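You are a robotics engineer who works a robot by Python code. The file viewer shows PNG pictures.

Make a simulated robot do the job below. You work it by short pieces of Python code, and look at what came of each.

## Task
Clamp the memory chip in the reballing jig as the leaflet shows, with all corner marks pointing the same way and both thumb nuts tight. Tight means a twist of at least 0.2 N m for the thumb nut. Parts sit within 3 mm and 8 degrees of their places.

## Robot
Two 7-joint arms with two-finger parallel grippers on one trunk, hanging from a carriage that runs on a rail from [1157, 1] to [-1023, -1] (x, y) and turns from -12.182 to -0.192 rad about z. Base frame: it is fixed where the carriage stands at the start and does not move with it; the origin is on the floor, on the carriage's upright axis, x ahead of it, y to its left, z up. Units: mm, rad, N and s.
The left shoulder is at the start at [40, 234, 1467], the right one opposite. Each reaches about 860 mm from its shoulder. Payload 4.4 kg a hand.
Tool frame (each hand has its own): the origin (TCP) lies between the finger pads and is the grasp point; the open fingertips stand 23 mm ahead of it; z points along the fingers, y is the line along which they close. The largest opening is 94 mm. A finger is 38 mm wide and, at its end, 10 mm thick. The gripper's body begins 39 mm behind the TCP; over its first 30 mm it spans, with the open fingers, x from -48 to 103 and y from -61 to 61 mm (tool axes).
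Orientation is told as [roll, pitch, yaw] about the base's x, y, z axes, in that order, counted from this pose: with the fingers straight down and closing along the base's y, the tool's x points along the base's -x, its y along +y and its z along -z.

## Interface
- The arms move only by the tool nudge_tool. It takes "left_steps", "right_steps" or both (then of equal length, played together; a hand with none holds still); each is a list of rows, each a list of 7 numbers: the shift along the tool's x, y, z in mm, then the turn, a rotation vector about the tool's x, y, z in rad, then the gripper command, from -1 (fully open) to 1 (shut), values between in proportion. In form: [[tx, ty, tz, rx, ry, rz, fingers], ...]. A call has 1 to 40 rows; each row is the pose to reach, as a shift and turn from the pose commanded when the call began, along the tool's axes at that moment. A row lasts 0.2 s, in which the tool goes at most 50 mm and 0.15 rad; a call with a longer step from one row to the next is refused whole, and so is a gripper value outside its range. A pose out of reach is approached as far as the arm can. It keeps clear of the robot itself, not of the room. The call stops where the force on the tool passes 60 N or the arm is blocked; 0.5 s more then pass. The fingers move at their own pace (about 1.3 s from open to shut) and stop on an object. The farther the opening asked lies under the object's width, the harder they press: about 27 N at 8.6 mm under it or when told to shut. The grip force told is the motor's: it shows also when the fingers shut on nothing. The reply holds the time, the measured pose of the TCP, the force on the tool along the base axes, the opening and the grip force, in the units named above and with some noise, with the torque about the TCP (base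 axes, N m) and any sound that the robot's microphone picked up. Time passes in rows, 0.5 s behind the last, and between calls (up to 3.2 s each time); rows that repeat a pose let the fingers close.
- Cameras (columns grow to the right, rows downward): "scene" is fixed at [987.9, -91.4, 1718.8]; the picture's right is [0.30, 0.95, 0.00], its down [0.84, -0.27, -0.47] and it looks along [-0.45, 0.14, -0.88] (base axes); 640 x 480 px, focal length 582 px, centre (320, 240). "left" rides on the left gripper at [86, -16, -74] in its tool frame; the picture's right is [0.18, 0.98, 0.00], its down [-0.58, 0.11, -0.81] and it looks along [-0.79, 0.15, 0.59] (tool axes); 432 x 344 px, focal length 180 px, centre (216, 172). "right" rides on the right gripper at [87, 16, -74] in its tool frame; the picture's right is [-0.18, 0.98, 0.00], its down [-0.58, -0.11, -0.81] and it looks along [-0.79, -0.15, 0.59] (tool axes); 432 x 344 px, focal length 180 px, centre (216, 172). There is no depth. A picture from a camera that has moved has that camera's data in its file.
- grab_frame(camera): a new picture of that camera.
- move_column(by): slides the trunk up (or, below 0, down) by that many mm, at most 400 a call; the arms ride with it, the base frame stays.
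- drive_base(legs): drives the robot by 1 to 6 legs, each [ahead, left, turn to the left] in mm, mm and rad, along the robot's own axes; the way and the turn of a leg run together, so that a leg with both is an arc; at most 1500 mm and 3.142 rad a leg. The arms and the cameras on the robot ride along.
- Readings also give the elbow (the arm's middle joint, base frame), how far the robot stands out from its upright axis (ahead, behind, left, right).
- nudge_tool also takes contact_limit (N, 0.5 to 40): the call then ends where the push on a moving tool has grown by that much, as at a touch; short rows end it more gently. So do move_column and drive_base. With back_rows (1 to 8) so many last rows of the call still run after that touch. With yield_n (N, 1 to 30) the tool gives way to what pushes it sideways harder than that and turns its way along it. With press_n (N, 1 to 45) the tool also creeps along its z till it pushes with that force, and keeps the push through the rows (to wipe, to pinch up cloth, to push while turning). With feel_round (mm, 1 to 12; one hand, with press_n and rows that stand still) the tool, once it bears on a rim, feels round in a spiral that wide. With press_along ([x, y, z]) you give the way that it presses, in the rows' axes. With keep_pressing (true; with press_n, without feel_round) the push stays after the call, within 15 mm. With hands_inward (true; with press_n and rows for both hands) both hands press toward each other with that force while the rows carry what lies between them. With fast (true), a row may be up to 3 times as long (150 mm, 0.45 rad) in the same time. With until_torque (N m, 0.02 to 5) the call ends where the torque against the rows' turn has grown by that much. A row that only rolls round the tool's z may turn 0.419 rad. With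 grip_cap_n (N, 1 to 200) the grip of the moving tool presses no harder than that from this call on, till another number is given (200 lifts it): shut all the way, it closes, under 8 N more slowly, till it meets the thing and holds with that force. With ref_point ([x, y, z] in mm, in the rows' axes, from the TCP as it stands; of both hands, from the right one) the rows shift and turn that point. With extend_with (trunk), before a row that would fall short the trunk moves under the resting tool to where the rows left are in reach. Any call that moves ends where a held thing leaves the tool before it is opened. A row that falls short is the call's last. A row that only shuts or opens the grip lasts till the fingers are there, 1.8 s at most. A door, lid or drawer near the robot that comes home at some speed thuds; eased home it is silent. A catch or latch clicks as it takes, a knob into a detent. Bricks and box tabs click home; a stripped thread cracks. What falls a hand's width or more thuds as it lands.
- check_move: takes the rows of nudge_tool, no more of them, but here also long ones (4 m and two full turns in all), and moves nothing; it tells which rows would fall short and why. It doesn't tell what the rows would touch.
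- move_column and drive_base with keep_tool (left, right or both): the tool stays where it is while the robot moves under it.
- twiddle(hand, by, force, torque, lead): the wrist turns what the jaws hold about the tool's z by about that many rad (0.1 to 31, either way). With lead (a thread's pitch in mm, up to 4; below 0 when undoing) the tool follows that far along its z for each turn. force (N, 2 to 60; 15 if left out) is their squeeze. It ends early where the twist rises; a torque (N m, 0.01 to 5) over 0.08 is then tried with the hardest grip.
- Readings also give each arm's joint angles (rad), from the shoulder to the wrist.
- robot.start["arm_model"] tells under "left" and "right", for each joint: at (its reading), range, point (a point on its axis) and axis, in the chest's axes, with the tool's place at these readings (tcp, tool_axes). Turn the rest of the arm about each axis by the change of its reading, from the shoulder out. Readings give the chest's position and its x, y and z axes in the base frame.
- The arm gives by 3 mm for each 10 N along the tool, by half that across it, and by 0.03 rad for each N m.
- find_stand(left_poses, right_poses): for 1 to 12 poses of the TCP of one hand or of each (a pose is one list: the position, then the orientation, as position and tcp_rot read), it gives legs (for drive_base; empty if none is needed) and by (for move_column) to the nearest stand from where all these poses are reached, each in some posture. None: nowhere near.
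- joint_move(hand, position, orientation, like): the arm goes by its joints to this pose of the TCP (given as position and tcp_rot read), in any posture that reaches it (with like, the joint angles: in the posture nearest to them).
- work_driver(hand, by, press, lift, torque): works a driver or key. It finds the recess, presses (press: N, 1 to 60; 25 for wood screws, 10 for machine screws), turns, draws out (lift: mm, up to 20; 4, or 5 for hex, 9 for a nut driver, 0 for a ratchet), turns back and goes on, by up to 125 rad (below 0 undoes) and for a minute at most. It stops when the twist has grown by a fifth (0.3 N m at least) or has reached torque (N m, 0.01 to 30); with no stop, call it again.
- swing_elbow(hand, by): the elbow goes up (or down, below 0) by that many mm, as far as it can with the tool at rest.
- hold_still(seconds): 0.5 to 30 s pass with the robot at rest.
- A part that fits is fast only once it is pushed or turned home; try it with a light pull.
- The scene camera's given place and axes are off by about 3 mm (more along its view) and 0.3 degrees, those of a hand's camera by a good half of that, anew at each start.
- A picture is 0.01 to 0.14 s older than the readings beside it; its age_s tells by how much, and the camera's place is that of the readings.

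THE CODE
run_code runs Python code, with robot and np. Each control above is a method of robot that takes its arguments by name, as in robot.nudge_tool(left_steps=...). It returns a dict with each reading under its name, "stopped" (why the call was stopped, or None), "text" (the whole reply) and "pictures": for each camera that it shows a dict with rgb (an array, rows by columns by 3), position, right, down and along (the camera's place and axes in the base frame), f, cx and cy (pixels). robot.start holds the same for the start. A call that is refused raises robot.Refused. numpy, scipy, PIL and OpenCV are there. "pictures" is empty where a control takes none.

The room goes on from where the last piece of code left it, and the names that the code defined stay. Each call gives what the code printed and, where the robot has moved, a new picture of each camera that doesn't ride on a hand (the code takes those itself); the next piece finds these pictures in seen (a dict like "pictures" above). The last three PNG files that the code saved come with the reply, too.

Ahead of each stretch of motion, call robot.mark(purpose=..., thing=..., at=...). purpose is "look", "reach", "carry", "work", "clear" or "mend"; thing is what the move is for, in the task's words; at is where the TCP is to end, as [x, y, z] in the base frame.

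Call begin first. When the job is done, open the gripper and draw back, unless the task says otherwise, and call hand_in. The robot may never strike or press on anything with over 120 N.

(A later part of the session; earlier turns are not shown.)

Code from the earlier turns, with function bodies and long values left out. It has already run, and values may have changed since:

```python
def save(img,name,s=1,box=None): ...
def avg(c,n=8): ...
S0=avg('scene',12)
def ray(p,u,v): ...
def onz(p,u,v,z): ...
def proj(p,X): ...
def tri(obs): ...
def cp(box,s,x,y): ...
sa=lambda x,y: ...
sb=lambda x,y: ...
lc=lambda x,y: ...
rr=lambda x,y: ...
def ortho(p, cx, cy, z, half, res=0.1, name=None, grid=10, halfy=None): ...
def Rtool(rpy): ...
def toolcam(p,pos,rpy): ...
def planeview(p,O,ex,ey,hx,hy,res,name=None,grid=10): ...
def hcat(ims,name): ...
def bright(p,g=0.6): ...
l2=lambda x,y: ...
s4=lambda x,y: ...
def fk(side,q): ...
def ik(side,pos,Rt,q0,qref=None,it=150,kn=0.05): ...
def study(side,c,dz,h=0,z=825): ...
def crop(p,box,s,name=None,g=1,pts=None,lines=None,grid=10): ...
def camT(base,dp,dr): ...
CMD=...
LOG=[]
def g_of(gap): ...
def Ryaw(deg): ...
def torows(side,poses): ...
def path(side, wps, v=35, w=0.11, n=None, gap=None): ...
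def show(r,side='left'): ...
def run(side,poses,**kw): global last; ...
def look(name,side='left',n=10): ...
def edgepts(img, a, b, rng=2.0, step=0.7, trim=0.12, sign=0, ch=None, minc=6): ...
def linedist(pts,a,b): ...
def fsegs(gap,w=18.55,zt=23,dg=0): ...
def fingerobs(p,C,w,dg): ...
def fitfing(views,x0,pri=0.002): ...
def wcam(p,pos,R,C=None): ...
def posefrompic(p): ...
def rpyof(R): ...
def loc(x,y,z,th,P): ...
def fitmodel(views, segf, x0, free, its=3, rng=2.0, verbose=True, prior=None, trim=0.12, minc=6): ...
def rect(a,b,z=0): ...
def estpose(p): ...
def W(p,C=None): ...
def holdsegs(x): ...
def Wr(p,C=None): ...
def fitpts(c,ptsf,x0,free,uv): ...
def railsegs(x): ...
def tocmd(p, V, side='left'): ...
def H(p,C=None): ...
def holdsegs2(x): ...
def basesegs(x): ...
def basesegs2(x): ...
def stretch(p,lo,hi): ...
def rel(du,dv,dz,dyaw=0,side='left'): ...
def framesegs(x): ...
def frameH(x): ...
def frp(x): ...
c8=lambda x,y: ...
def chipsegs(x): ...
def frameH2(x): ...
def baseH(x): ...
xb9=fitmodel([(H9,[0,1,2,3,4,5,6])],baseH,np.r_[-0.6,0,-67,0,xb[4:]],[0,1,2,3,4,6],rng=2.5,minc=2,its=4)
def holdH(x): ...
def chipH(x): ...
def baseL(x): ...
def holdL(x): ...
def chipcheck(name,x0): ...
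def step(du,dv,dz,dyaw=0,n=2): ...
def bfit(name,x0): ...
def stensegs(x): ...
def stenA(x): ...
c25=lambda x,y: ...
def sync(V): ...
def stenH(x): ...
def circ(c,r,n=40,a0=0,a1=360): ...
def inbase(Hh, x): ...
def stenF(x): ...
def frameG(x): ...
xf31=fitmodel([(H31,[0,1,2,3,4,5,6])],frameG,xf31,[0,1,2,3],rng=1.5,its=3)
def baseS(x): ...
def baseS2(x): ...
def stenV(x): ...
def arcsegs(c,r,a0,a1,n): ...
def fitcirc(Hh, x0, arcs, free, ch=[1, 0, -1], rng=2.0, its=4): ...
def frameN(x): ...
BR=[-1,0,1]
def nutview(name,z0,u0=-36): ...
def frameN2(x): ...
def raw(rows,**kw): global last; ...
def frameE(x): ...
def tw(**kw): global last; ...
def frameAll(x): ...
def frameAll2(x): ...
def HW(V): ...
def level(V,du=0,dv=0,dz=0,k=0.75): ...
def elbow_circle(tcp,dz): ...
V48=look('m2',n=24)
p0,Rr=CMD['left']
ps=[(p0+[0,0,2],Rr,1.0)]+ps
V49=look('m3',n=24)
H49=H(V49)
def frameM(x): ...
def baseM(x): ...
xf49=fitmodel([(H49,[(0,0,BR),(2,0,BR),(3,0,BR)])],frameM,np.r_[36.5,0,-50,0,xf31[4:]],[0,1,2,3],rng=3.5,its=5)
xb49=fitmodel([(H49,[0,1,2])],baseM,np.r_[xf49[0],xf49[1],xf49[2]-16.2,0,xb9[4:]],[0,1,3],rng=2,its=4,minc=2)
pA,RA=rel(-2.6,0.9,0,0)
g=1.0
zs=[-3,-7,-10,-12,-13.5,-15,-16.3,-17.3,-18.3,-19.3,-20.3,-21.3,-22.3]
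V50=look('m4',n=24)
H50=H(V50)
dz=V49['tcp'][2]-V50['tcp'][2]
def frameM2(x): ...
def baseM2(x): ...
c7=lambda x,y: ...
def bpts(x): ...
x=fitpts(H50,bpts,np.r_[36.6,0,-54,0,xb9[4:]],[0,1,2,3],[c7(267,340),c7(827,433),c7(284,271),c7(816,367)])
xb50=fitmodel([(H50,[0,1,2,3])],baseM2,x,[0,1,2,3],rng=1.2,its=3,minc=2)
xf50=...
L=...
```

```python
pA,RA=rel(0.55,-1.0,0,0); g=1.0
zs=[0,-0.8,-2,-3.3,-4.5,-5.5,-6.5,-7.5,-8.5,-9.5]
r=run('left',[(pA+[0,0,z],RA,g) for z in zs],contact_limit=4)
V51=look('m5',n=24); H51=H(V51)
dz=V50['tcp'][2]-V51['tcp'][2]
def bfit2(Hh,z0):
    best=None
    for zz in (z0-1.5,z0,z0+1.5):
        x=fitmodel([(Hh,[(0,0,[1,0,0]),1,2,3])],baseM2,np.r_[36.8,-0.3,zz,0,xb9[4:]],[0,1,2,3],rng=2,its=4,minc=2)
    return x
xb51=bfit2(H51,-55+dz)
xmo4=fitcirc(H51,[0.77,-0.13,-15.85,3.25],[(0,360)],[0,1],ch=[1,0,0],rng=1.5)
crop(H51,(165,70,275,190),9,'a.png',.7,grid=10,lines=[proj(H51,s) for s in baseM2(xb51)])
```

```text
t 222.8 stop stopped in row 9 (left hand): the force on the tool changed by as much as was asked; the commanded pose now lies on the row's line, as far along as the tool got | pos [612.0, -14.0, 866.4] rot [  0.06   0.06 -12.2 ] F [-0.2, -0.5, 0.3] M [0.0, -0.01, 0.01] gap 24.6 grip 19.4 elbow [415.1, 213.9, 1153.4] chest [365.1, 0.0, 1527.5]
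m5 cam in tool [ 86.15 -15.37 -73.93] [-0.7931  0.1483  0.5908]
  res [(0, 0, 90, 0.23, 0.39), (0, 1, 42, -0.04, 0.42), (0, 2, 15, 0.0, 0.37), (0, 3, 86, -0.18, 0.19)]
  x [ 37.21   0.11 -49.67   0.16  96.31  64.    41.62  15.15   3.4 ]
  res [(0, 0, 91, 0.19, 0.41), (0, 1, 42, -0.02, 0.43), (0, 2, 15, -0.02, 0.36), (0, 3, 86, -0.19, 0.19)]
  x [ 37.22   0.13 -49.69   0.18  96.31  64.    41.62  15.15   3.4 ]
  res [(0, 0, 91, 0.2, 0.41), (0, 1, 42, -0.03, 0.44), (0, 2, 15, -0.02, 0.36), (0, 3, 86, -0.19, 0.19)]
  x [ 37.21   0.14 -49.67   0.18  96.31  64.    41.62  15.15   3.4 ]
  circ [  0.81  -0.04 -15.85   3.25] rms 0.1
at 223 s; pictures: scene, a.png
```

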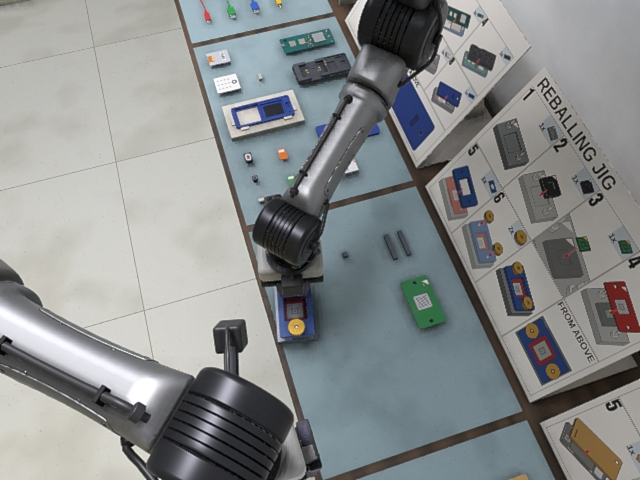

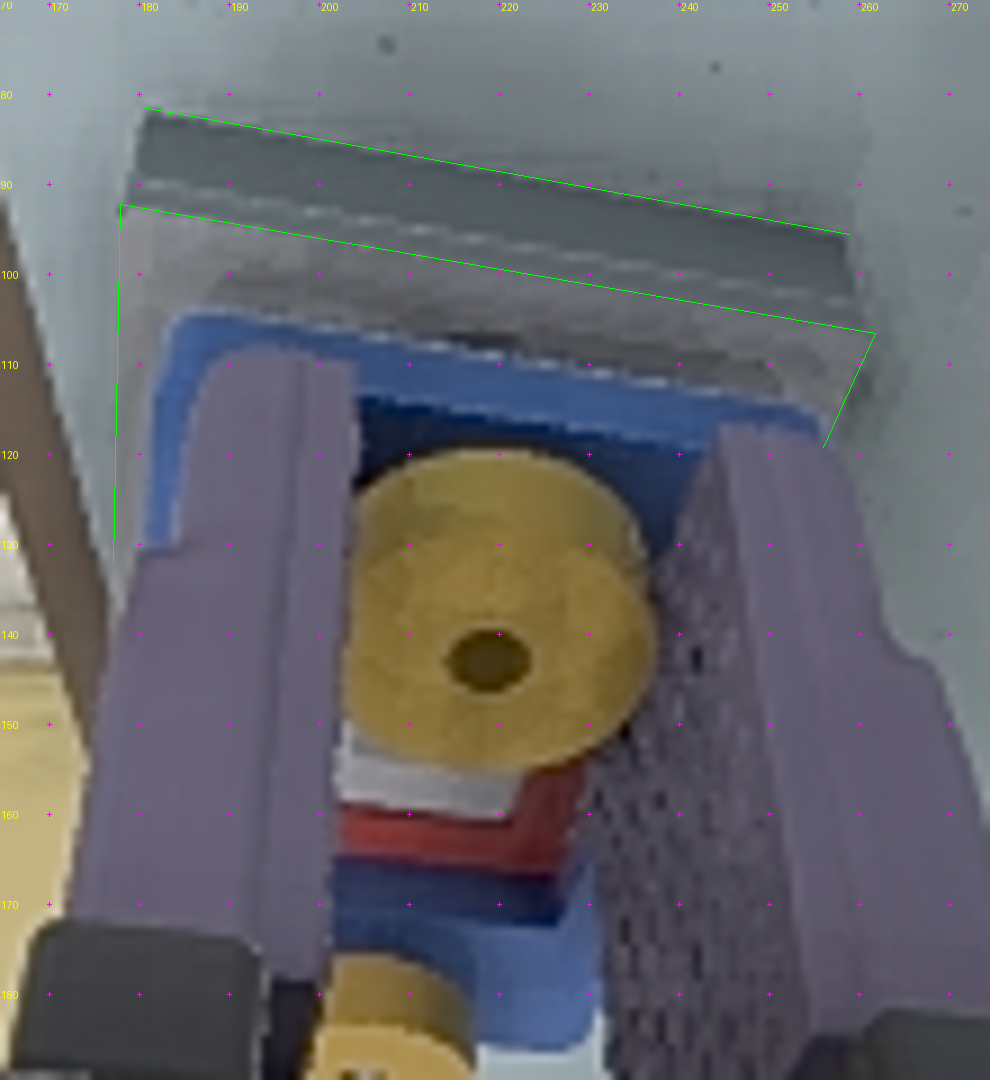

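```python
robot.mark(purpose='work',thing='second thumb nut',at=[613,-15,862])
rows=[[0,0,0,0,0,0,1]]+[[0,0,0,0,0,a,1] for a in (0.2,0.55,0.95,1.35,1.75,2.15,2.55,2.95,3.3,3.55)]
print(robot.check_move(left_steps=rows)['text'])
r=raw(rows,press_n=3.5,until_torque=0.15,ref_point=[-0.9,0,20])
V52=look('m6',n=16)
r=raw([[0,0,z,0,0,0,1] for z in (-1,-2,-2.7,-3.4,-4,-4.5)],contact_limit=5)
V53=look('m7',n=24)
hcat([crop(H(V),(160,60,280,190),5,None,.7,grid=10) for V in (V52,V53)],'a.png')
for V in (V52,V53): fitcirc(H(V),[0.9,0,-15.85,3.25],[(0,360)],[0,1],ch=[1,0,0],rng=2)
```

```text
every row is in reach
t 225.7 stop None | pos [612.2, -15.1, 865.2] rot [1.7000e-01 1.1000e-01 1.4416e+02] F [-2.5, -0.7, 3.2] M [0.01, 0.04, 0.02] gap 24.4 grip 18.7 elbow [610.4, 254.3, 1215.4] chest [364.9, 0.1, 1527.5]
m6 cam in tool [ 87.27 -18.18 -75.18] [-0.7934  0.1485  0.5902]
t 227.0 stop stopped in row 4 (left hand): the force on the tool changed by as much as was asked; the commanded pose now lies on the row's line, as far along as the tool got | pos [612.2, -15.1, 865.2] rot [6.0000e-02 2.3000e-01 1.4416e+02] F [-0.5, -0.7, -1.1] M [0.04, 0.01, -0.04] gap 24.4 grip 18.8 elbow [608.3, 253.5, 1213.5] chest [365.0, 0.0, 1527.6]
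m7 cam in tool [ 85.65 -17.54 -74.68] [-0.7928  0.1476  0.5914]
  circ [  1.65  -0.03 -15.85   3.25] rms 0.08
  circ [  1.66  -0.04 -15.85   3.25] rms 0.09
at 227 s; pictures: scene, a.png
```

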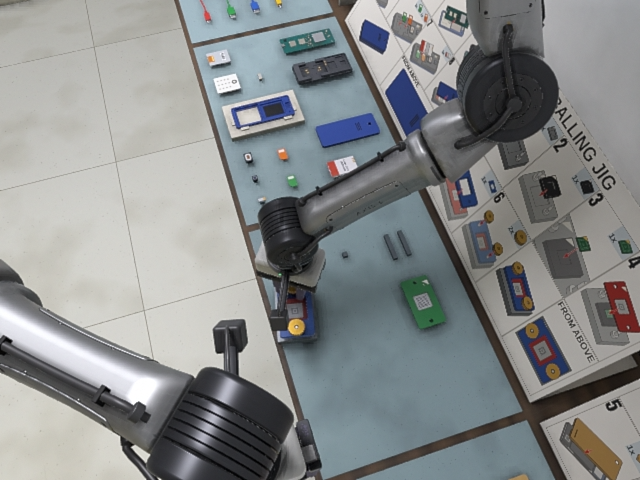

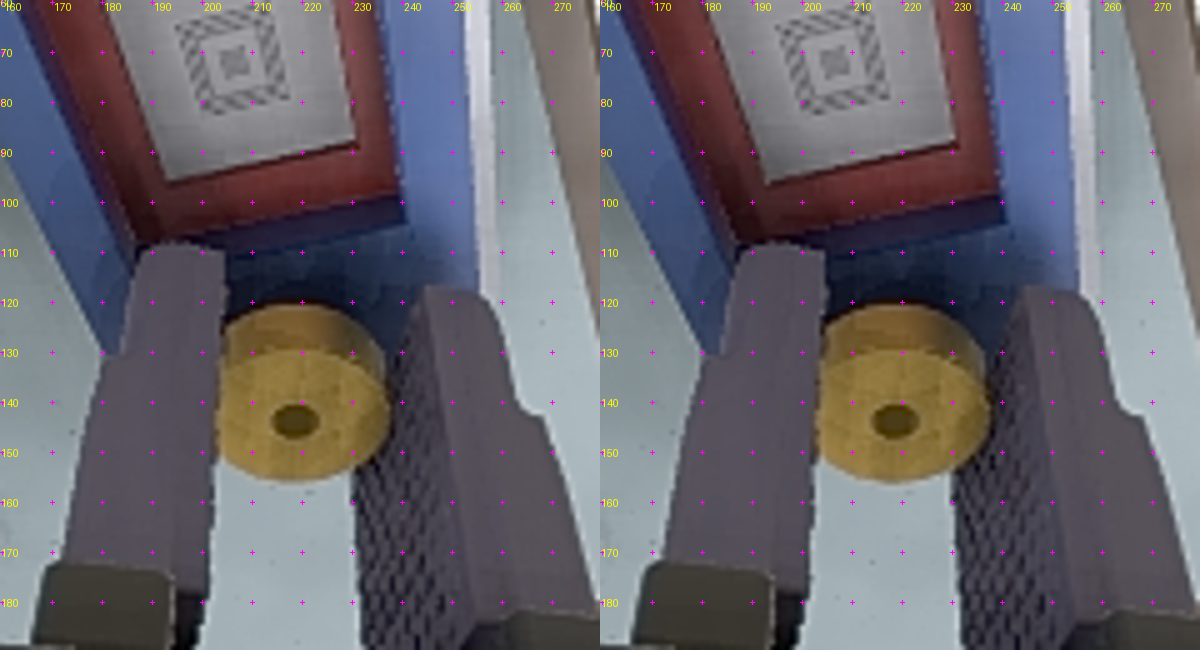

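```python
g=g_of(35)
r=raw([[0,0,0,0,0,0,g],[-1.0,-0.1,-0.8,0,0,0,g],[-1.0,-0.1,-0.8,0,0,0,g]],grip_cap_n=40)
r=tw(by=28,force=15,torque=0.33,lead=1.0)
V54=look('m8',n=24); H54=H(V54)
crop(H54,(110,0,330,200),5.5,'a.png',.7,grid=0)
crop(H54,(195,115,240,160),20,'b.png',.8,grid=5)
```

```text
t 228.1 stop None | pos [613.3, -14.5, 866.1] rot [-6.0000e-02  2.9000e-01  1.4421e+02] F [0.1, -0.4, 0.9] M [-0.01, -0.04, -0.03] gap 35.3 grip 0.0 elbow [612.9, 256.7, 1210.7] chest [365.1, 0.1, 1527.6]
t 294.8 stop None | pos [610.7, -13.6, 863.3] rot [-0.29  0.86 93.51] F [0.4, 0.5, -0.3] M [0.0, 0.04, 0.01] gap 38.3 grip 0.1 elbow [636.0, 236.9, 1230.6] chest [365.1, 0.1, 1527.6]
['clock: 294.8', 'left_mean force: [0.89, -0.18, 0.02]', 'left_finger_gap: 38.3', 'left_grip_force: 0.1', 'left_joint angles: [0.716, 0.079, -2.117, 1.297, 0.7, -0.937, -2.883]', 'left_elbow: [636.0, 236.9, 1230.6]', 'stands out: [601.0, 94.0, 317.0, 435.0]', 'fingers rolled: 19.722', 'strokes: 7']
m8 cam in tool [ 86.52 -17.18 -74.53] [-0.7924  0.1483  0.5916]
at 295 s; pictures: scene, a.png, b.png
```

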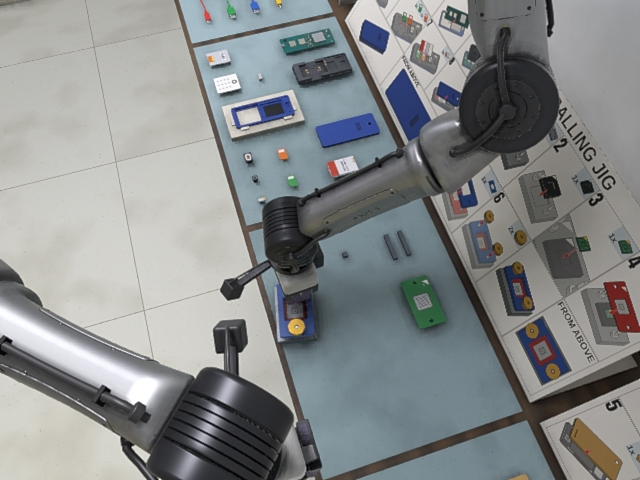

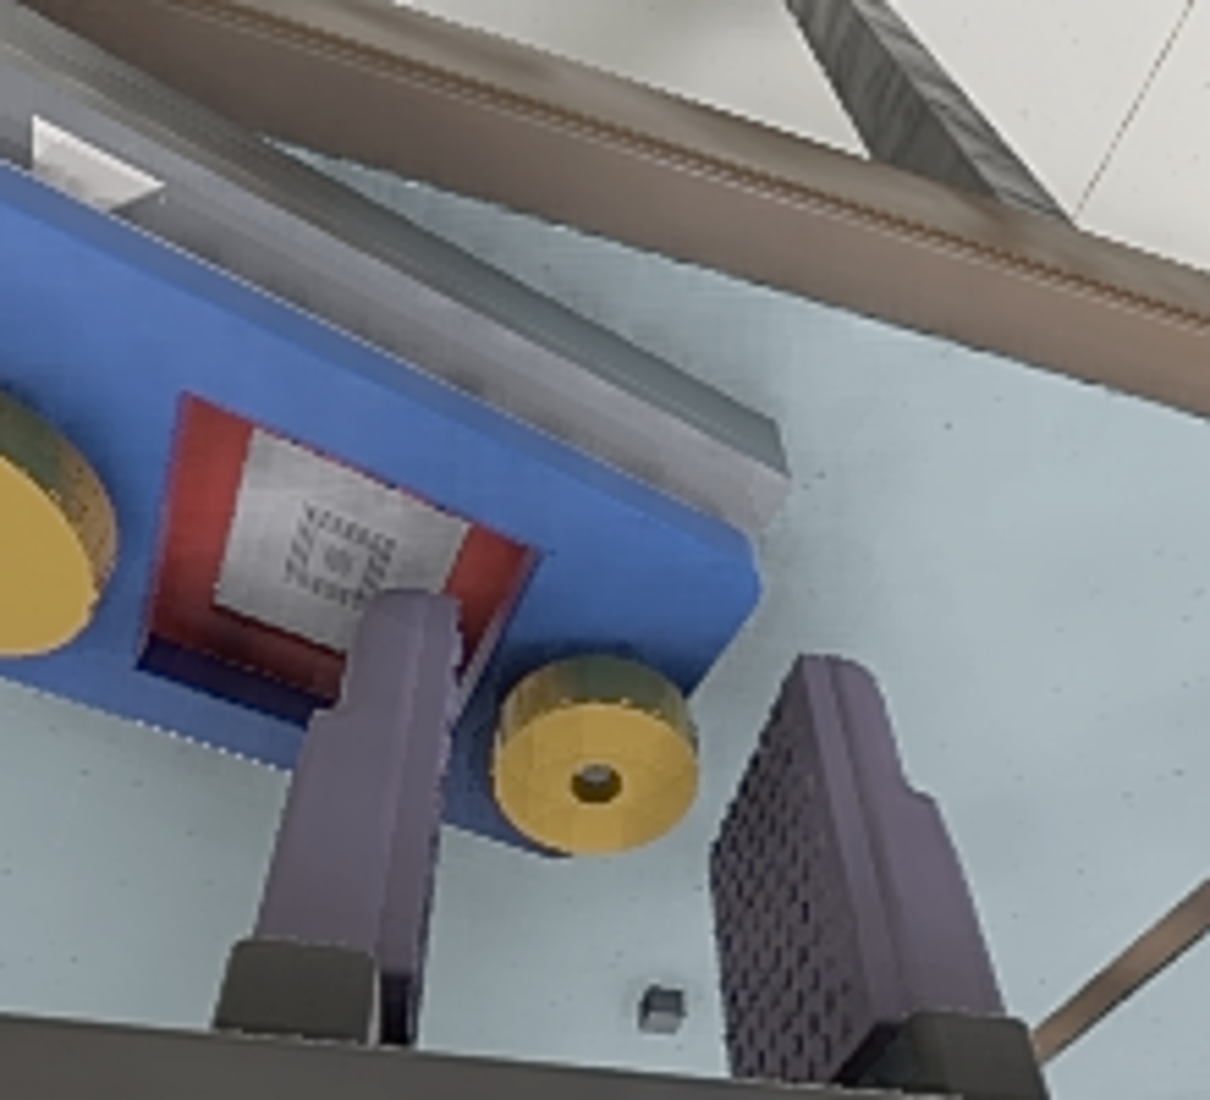

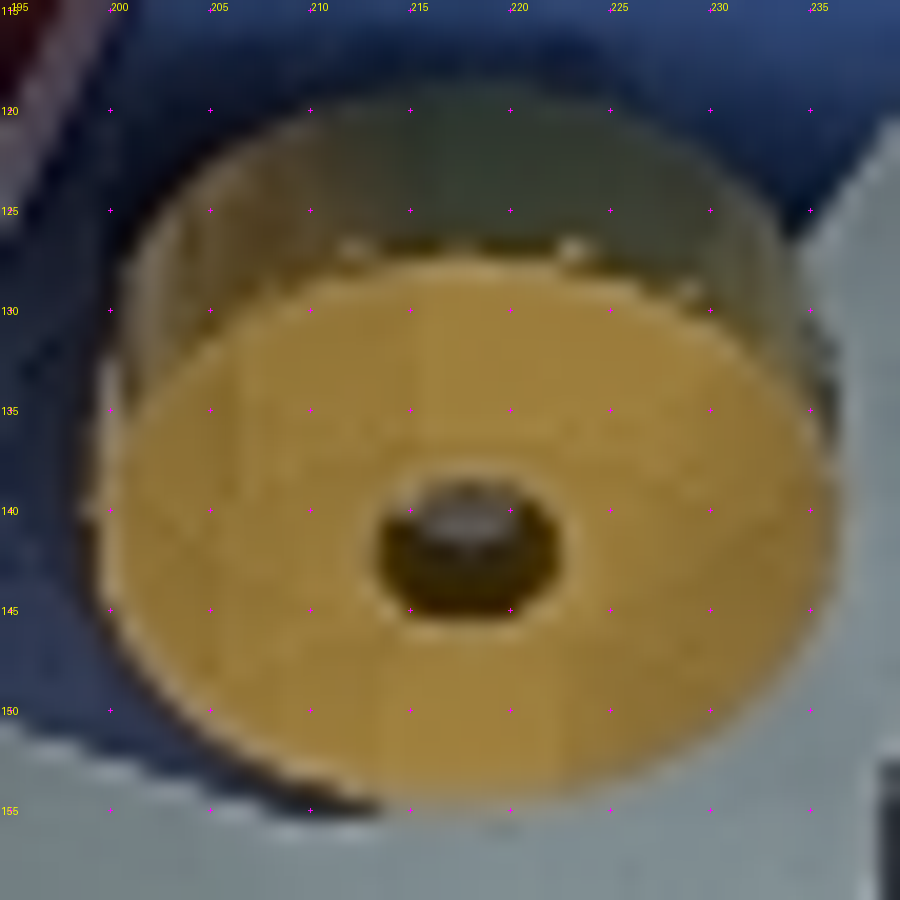

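```python
xo=fitcirc(H54,[0.2,-1,-15.8,3.25],[(-120,120)],[0,1],ch=[1,0,0],rng=1.5)
level(V54,du=0,dv=xo[1]+0.1)
r=tw(by=7,force=15,torque=0.33,lead=1.0)
V55=look('m9',n=24); H55=H(V55)
crop(H55,(90,0,340,200),5,'a.png',.7,grid=0)
crop(H55,(195,115,240,160),20,'b.png',.8,grid=5)
```

```text
circ [  0.16  -0.82 -15.8    3.25] rms 0.09
t 295.4 stop None | pos [610.8, -13.8, 861.9] rot [6.000e-02 1.700e-01 9.345e+01] F [-0.2, 0.3, 0.1] M [0.02, -0.01, 0.02] gap 38.3 grip 0.0 elbow [636.0, 236.3, 1235.0] chest [365.1, 0.2, 1527.6]
t 331.2 stop it turns too hard, or the strokes slip, at about 0.32 N m | pos [612.4, -14.1, 862.8] rot [ 6.0000e-02  6.0000e-02 -1.3917e+02] F [0.8, 0.0, 0.5] M [-0.02, 0.0, -0.03] gap 38.3 grip 0.1 elbow [524.7, 262.7, 1169.7] chest [365.1, 0.1, 1527.6]
['clock: 331.2', 'left_mean force: [-0.22, 0.05, 0.06]', 'left_finger_gap: 38.3', 'left_grip_force: 0.1', 'left_joint angles: [0.305, 0.155, -1.429, 1.283, 0.349, -1.196, -1.14]', 'left_elbow: [524.7, 262.7, 1169.7]', 'stands out: [601.0, 94.0, 335.0, 435.0]', 'fingers rolled: 3.368', 'strokes: 4', 'stopped: it turns too hard, or the strokes slip, at about 0.32 N m']
m9 cam in tool [ 87.85 -16.47 -74.53] [-0.7935  0.1487  0.5902]
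at 331 s; pictures: scene, a.png, b.png
```

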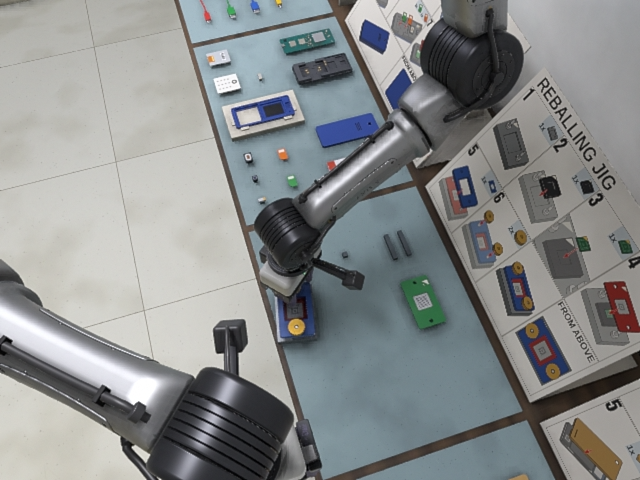

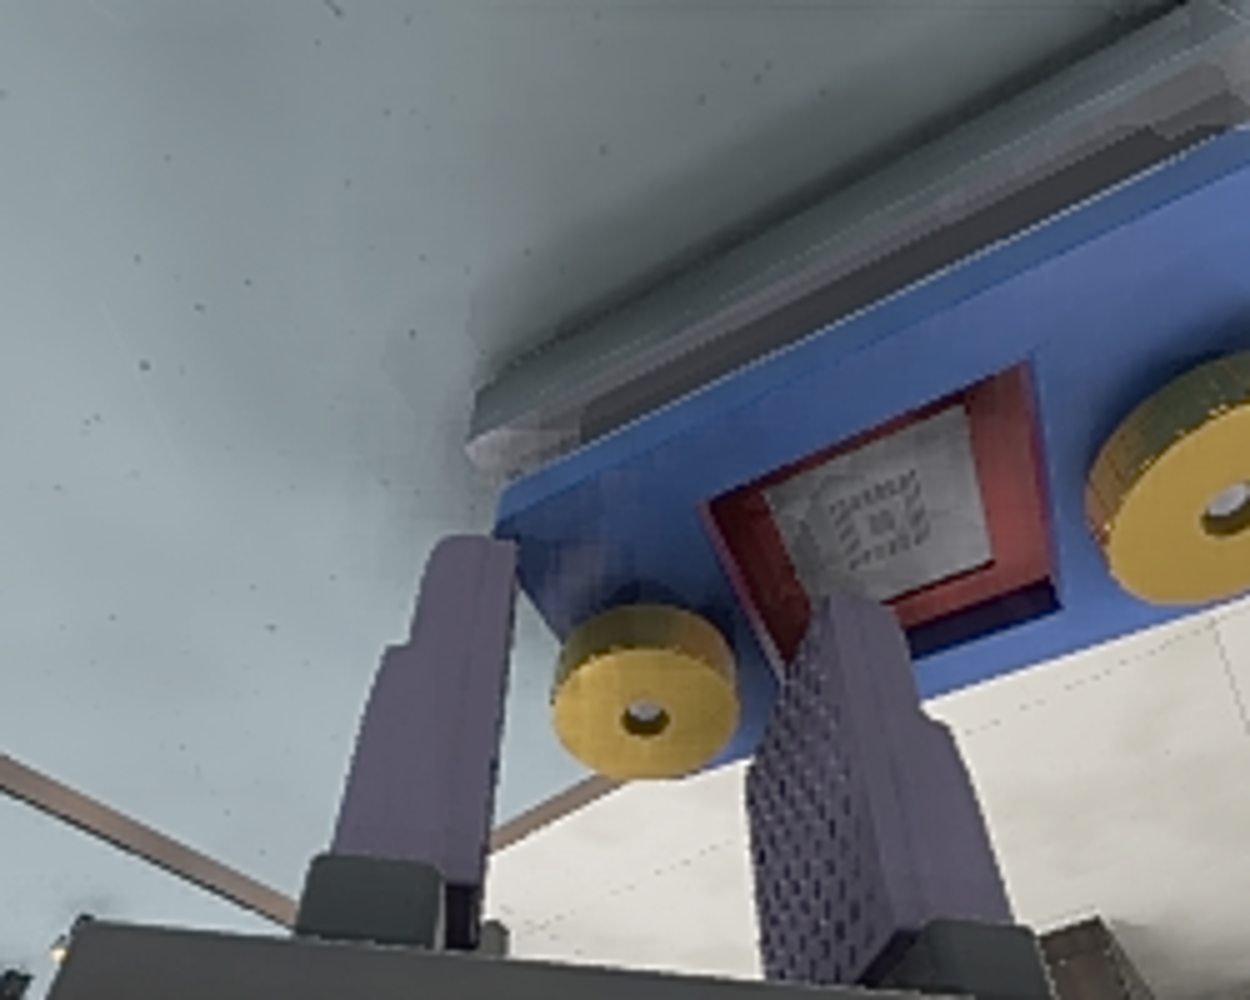

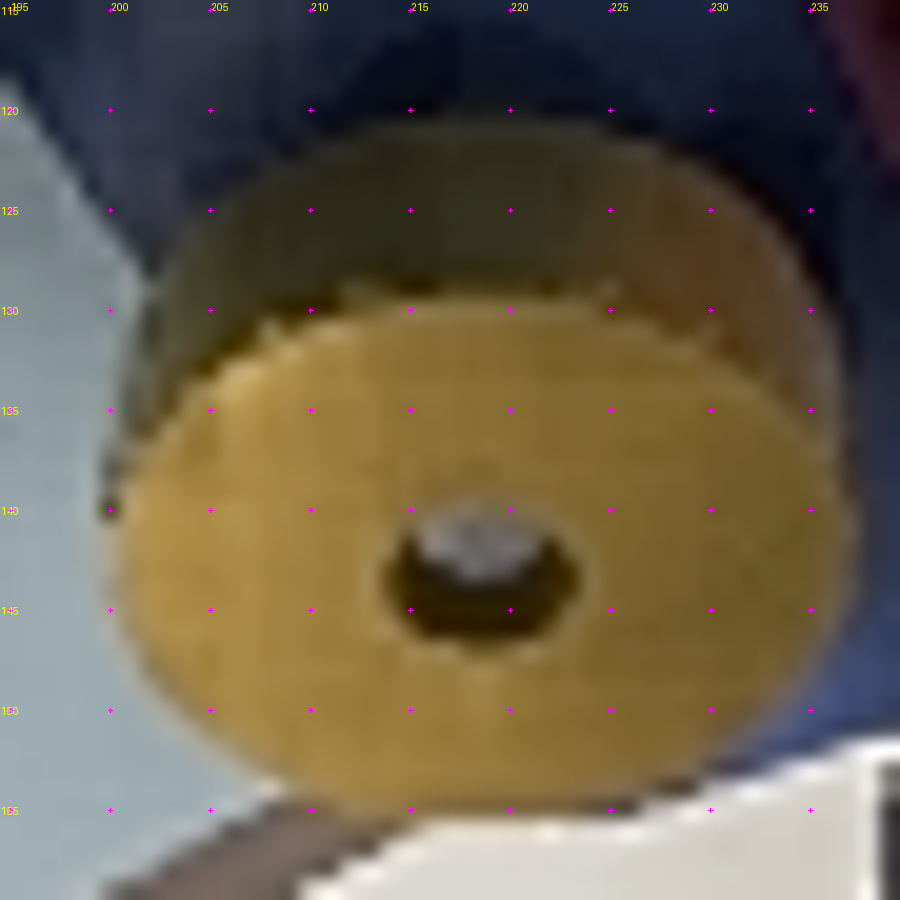

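```python
xo=fitcirc(H55,[0.6,-0.2,-15.0,3.25],[(-110,110)],[0,1],ch=[1,0,0],rng=1.5)
robot.mark(purpose='work',thing='first thumb nut',at=[683,-30,863.5])
p0,Rr=CMD['left']; d=np.array([70.3,-15.5,0])+Rr@np.array([-0.3,xo[1]+0.1,0])
ps=path('left',[(p0+[0,0,13],Rr),(p0+d*0.2+[0,0,18],Rr),(p0+d*0.8+[0,0,18],Rr),(p0+d+[0,0,13],Rr),(p0+d+[0,0,1],Rr)],v=12)
print(len(ps),robot.check_move(left_steps=torows('left',ps))['text'])
r=run('left',ps,contact_limit=None) if False else run('left',ps)
V56=look('k1',n=16); H56=H(V56)
xo=fitcirc(H56,[0.3,0,-16,12.85],[(-100,100)],[0,1,2],ch=[1,0,-1],rng=3,its=5)
crop(H56,(110,20,330,200),5.5,'a.png',.7,grid=0,lines=[proj(H56,circ(xo[:3],12.85))])
```

```text
circ [  0.5   -0.3  -15.     3.25] rms 0.09
12 every row is in reach
t 334.0 stop None | pos [681.4, -30.1, 863.6] rot [ 6.0000e-02  6.0000e-02 -1.3917e+02] F [0.4, 0.0, -1.1] M [0.01, 0.0, 0.01] gap 38.3 grip 0.0 elbow [558.9, 225.4, 1184.8] chest [365.1, 0.0, 1527.6]
k1 cam in tool [ 87.58 -16.16 -74.43] [-0.7927  0.1488  0.5913]
  circ [  0.64   0.15 -18.06  12.85] rms 0.14
at 334 s; pictures: scene, a.png
```

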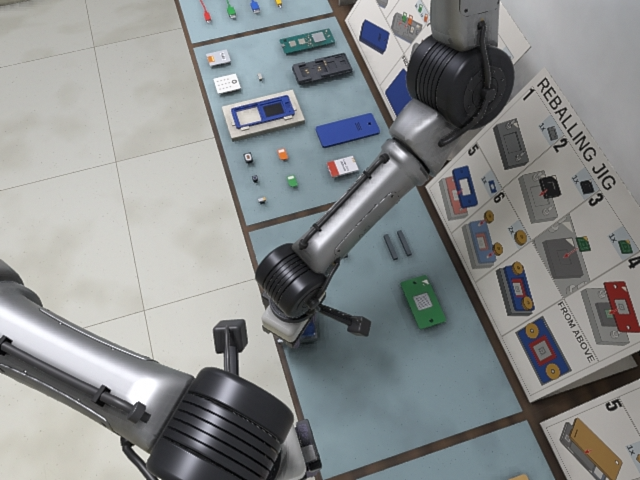

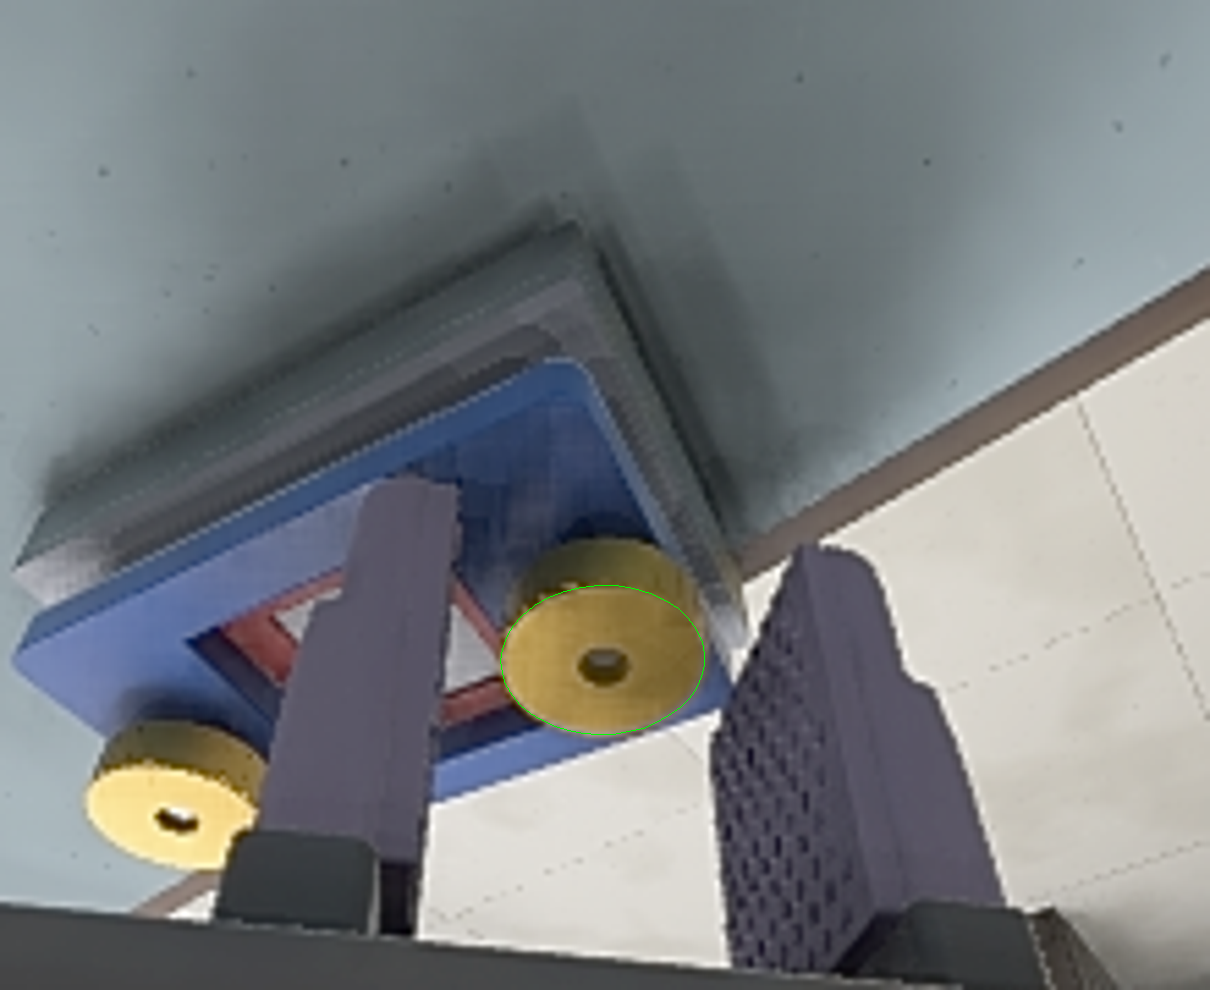

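```python
r=raw([[0,0,0,0,0,0,1]]*2,grip_cap_n=40)
y0=r['left_tcp_rot'][2]
r=raw([[0,0,0,0,0,0.025*i,1] for i in range(1,17)],until_torque=0.28)
print('turned',y0-r['left_tcp_rot'][2]); print([l for l in r['text'].split('\n') if 'sound' in l or 'heard' in l or 'stopped' in l])
```

```text
t 335.0 stop None | pos [681.9, -27.6, 863.3] rot [ 1.7000e-01  6.0000e-02 -1.3917e+02] F [1.5, -1.5, 0.0] M [0.07, 0.01, 0.04] gap 24.0 grip 27.5 elbow [558.2, 229.0, 1184.1] chest [365.3, 0.0, 1527.6]
t 336.1 stop stopped in row 3 (left hand): the torque grew by the amount asked; the commanded pose is now the measured one | pos [681.7, -27.8, 863.3] rot [ 1.1000e-01 -6.0000e-02 -1.4072e+02] F [0.1, 0.4, -0.6] M [0.03, -0.02, -0.03] gap 23.9 grip 27.3 elbow [557.7, 227.9, 1183.3] chest [365.1, 0.1, 1527.6]
turned 0.027000000000000135
['stopped in row 3 (left hand): the torque grew by the amount asked; the commanded pose is now the measured one']
at 336 s; pictures: scene
```

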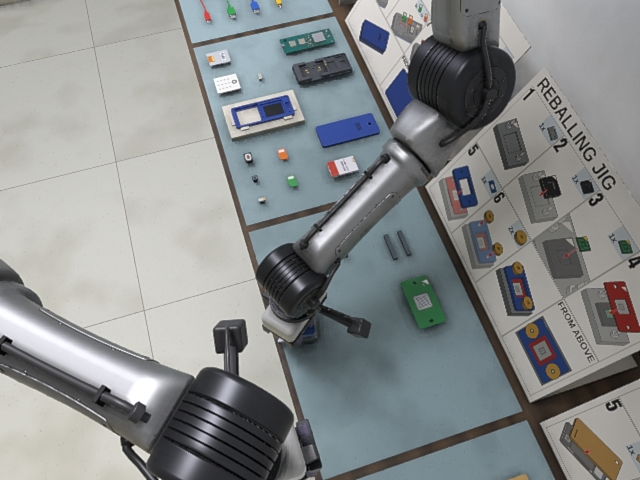

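```python
robot.mark(purpose='clear',thing='first thumb nut',at=[600,20,1000])
p0,Rr=CMD['left']
ps=[(p0,Rr,g_of(45))]*2+path('left',[(p0+[0,0,35],Rr),((600,20,1000),Ryaw(-115))],v=35,gap=94)
print(robot.check_move(left_steps=torows('left',ps))['text'])
r=run('left',ps)
V57=look('end',n=16)
S4=avg('scene',16); S4.update(cx=319.5,cy=239.5)
hcat([ortho(S0,690,100,806,230,0.7,None,50,190),ortho(S4,690,100,806,230,0.7,None,50,190)],'a.png')
ortho(S4,648.5,-25.5,834,65,0.12,'b.png',10)
save(V57['rgb'],'c.png',2.5)
for r_ in LOG:
    for l in r_['text'].split('\n'):
        if any(k in l.lower() for k in ('sound','heard','thud','crack','click')): print(r_['clock'],l)
```

```text
every row is in reach
t 339.0 stop None | pos [600.5, 18.1, 1000.5] rot [   0.17    0.29 -115.11] F [0.0, 0.4, 0.1] M [0.01, 0.01, 0.0] gap 93.7 grip 0.1 elbow [501.5, 329.1, 1174.3] chest [365.2, -0.1, 1527.6]
end cam in tool [ 86.96 -16.5  -74.92] [-0.7929  0.1491  0.5909]
at 339 s; pictures: scene, a.png, b.png, c.png
```

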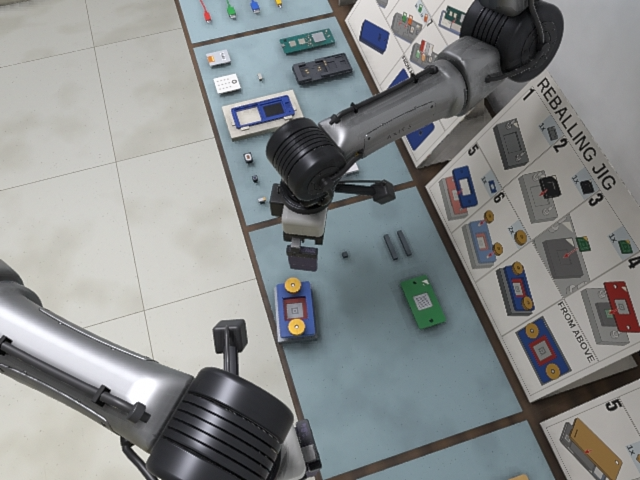

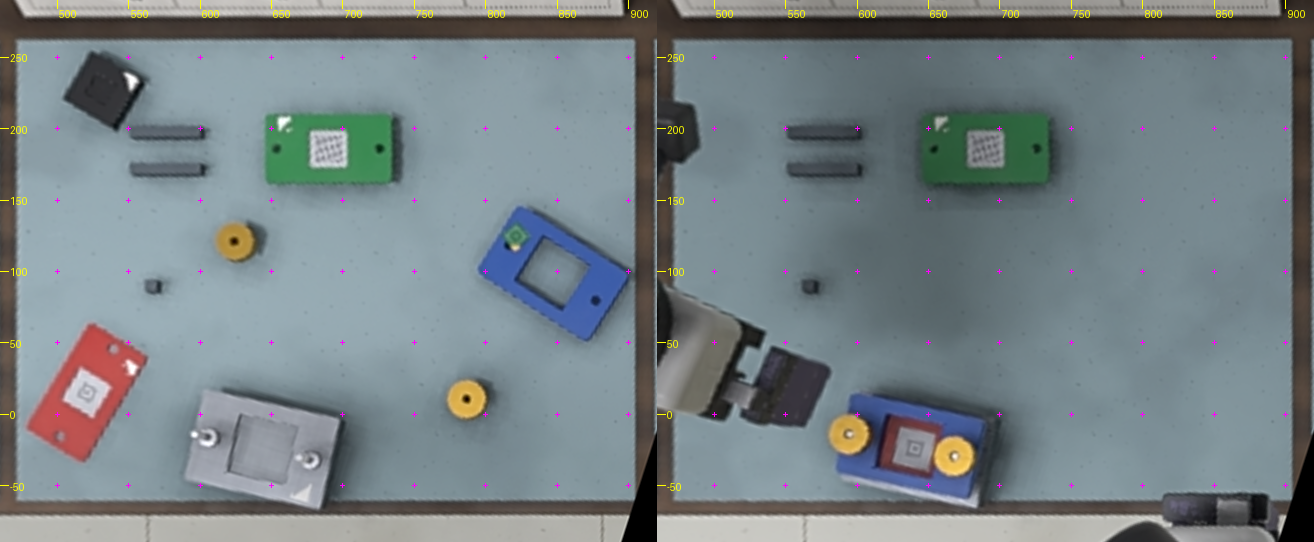

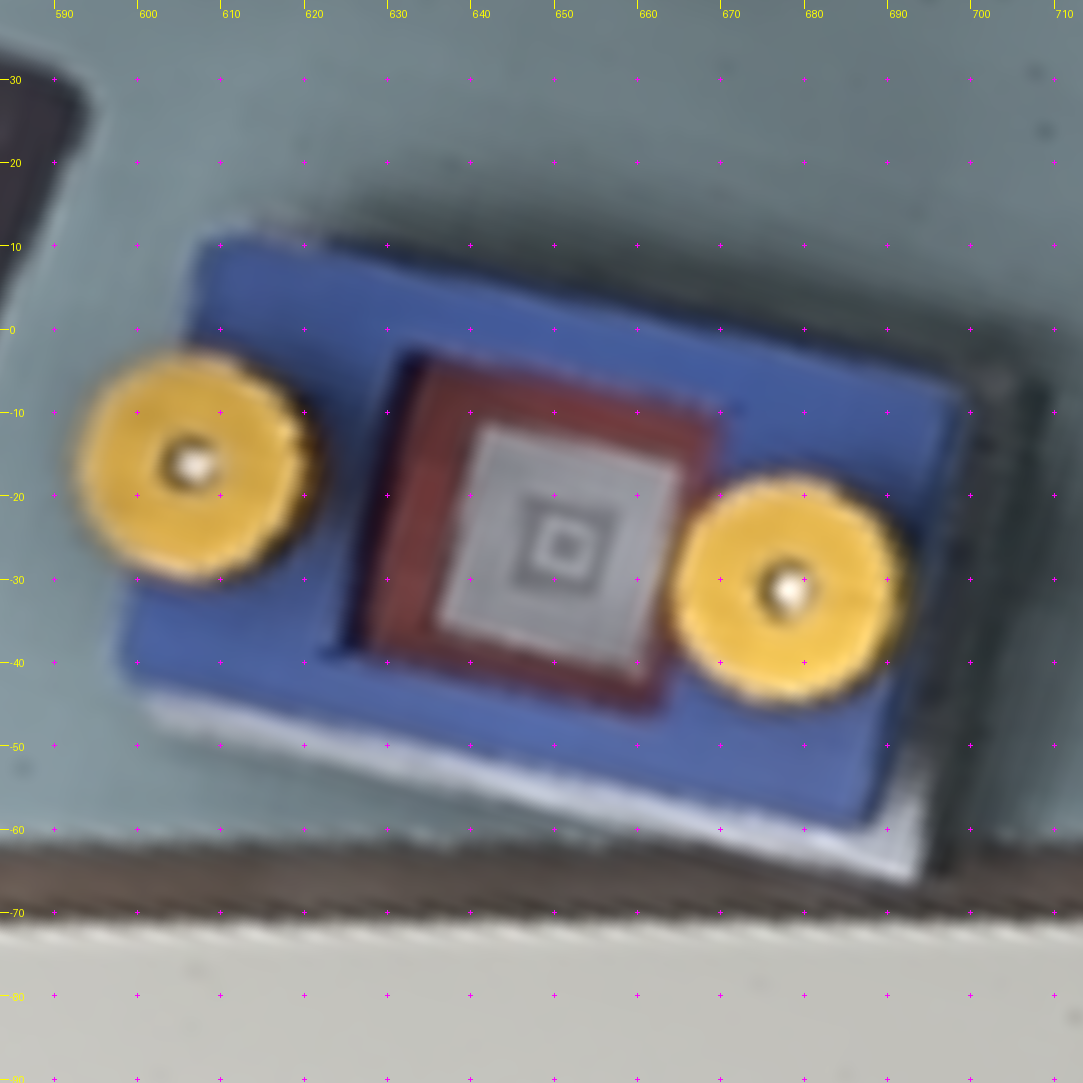

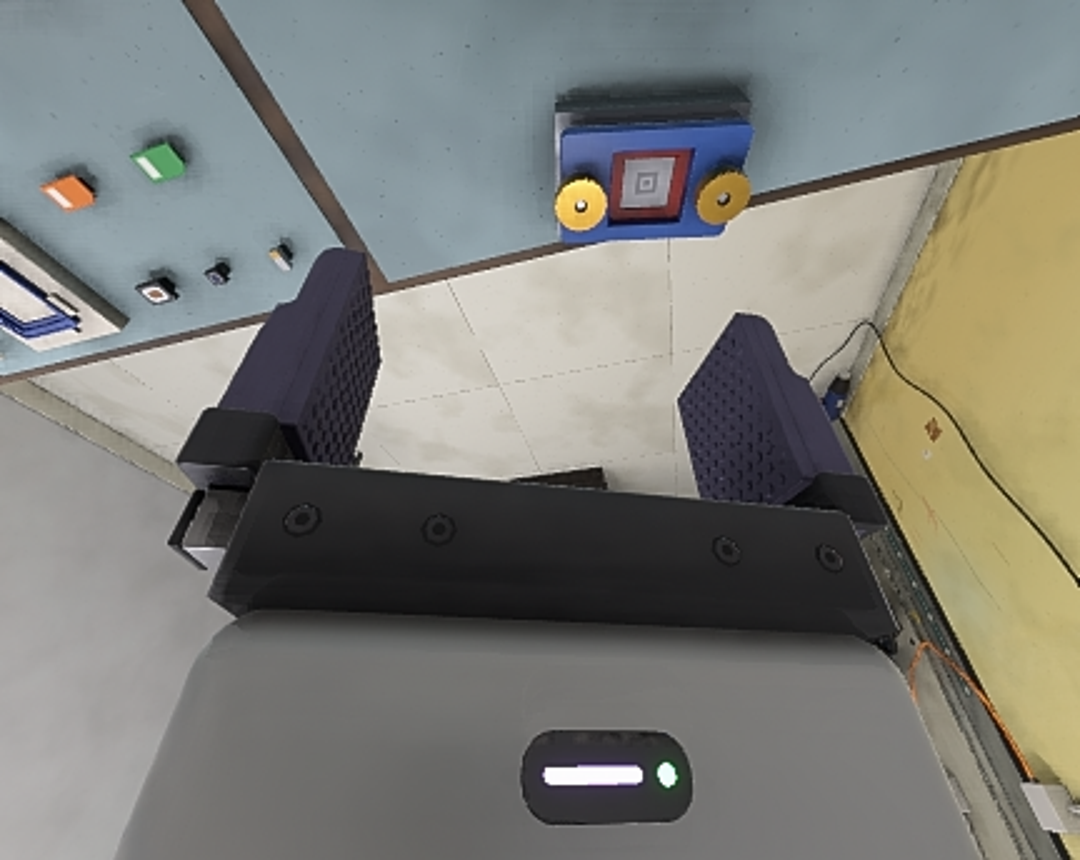

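Request:
hand_in()

```text
Handed in.
```

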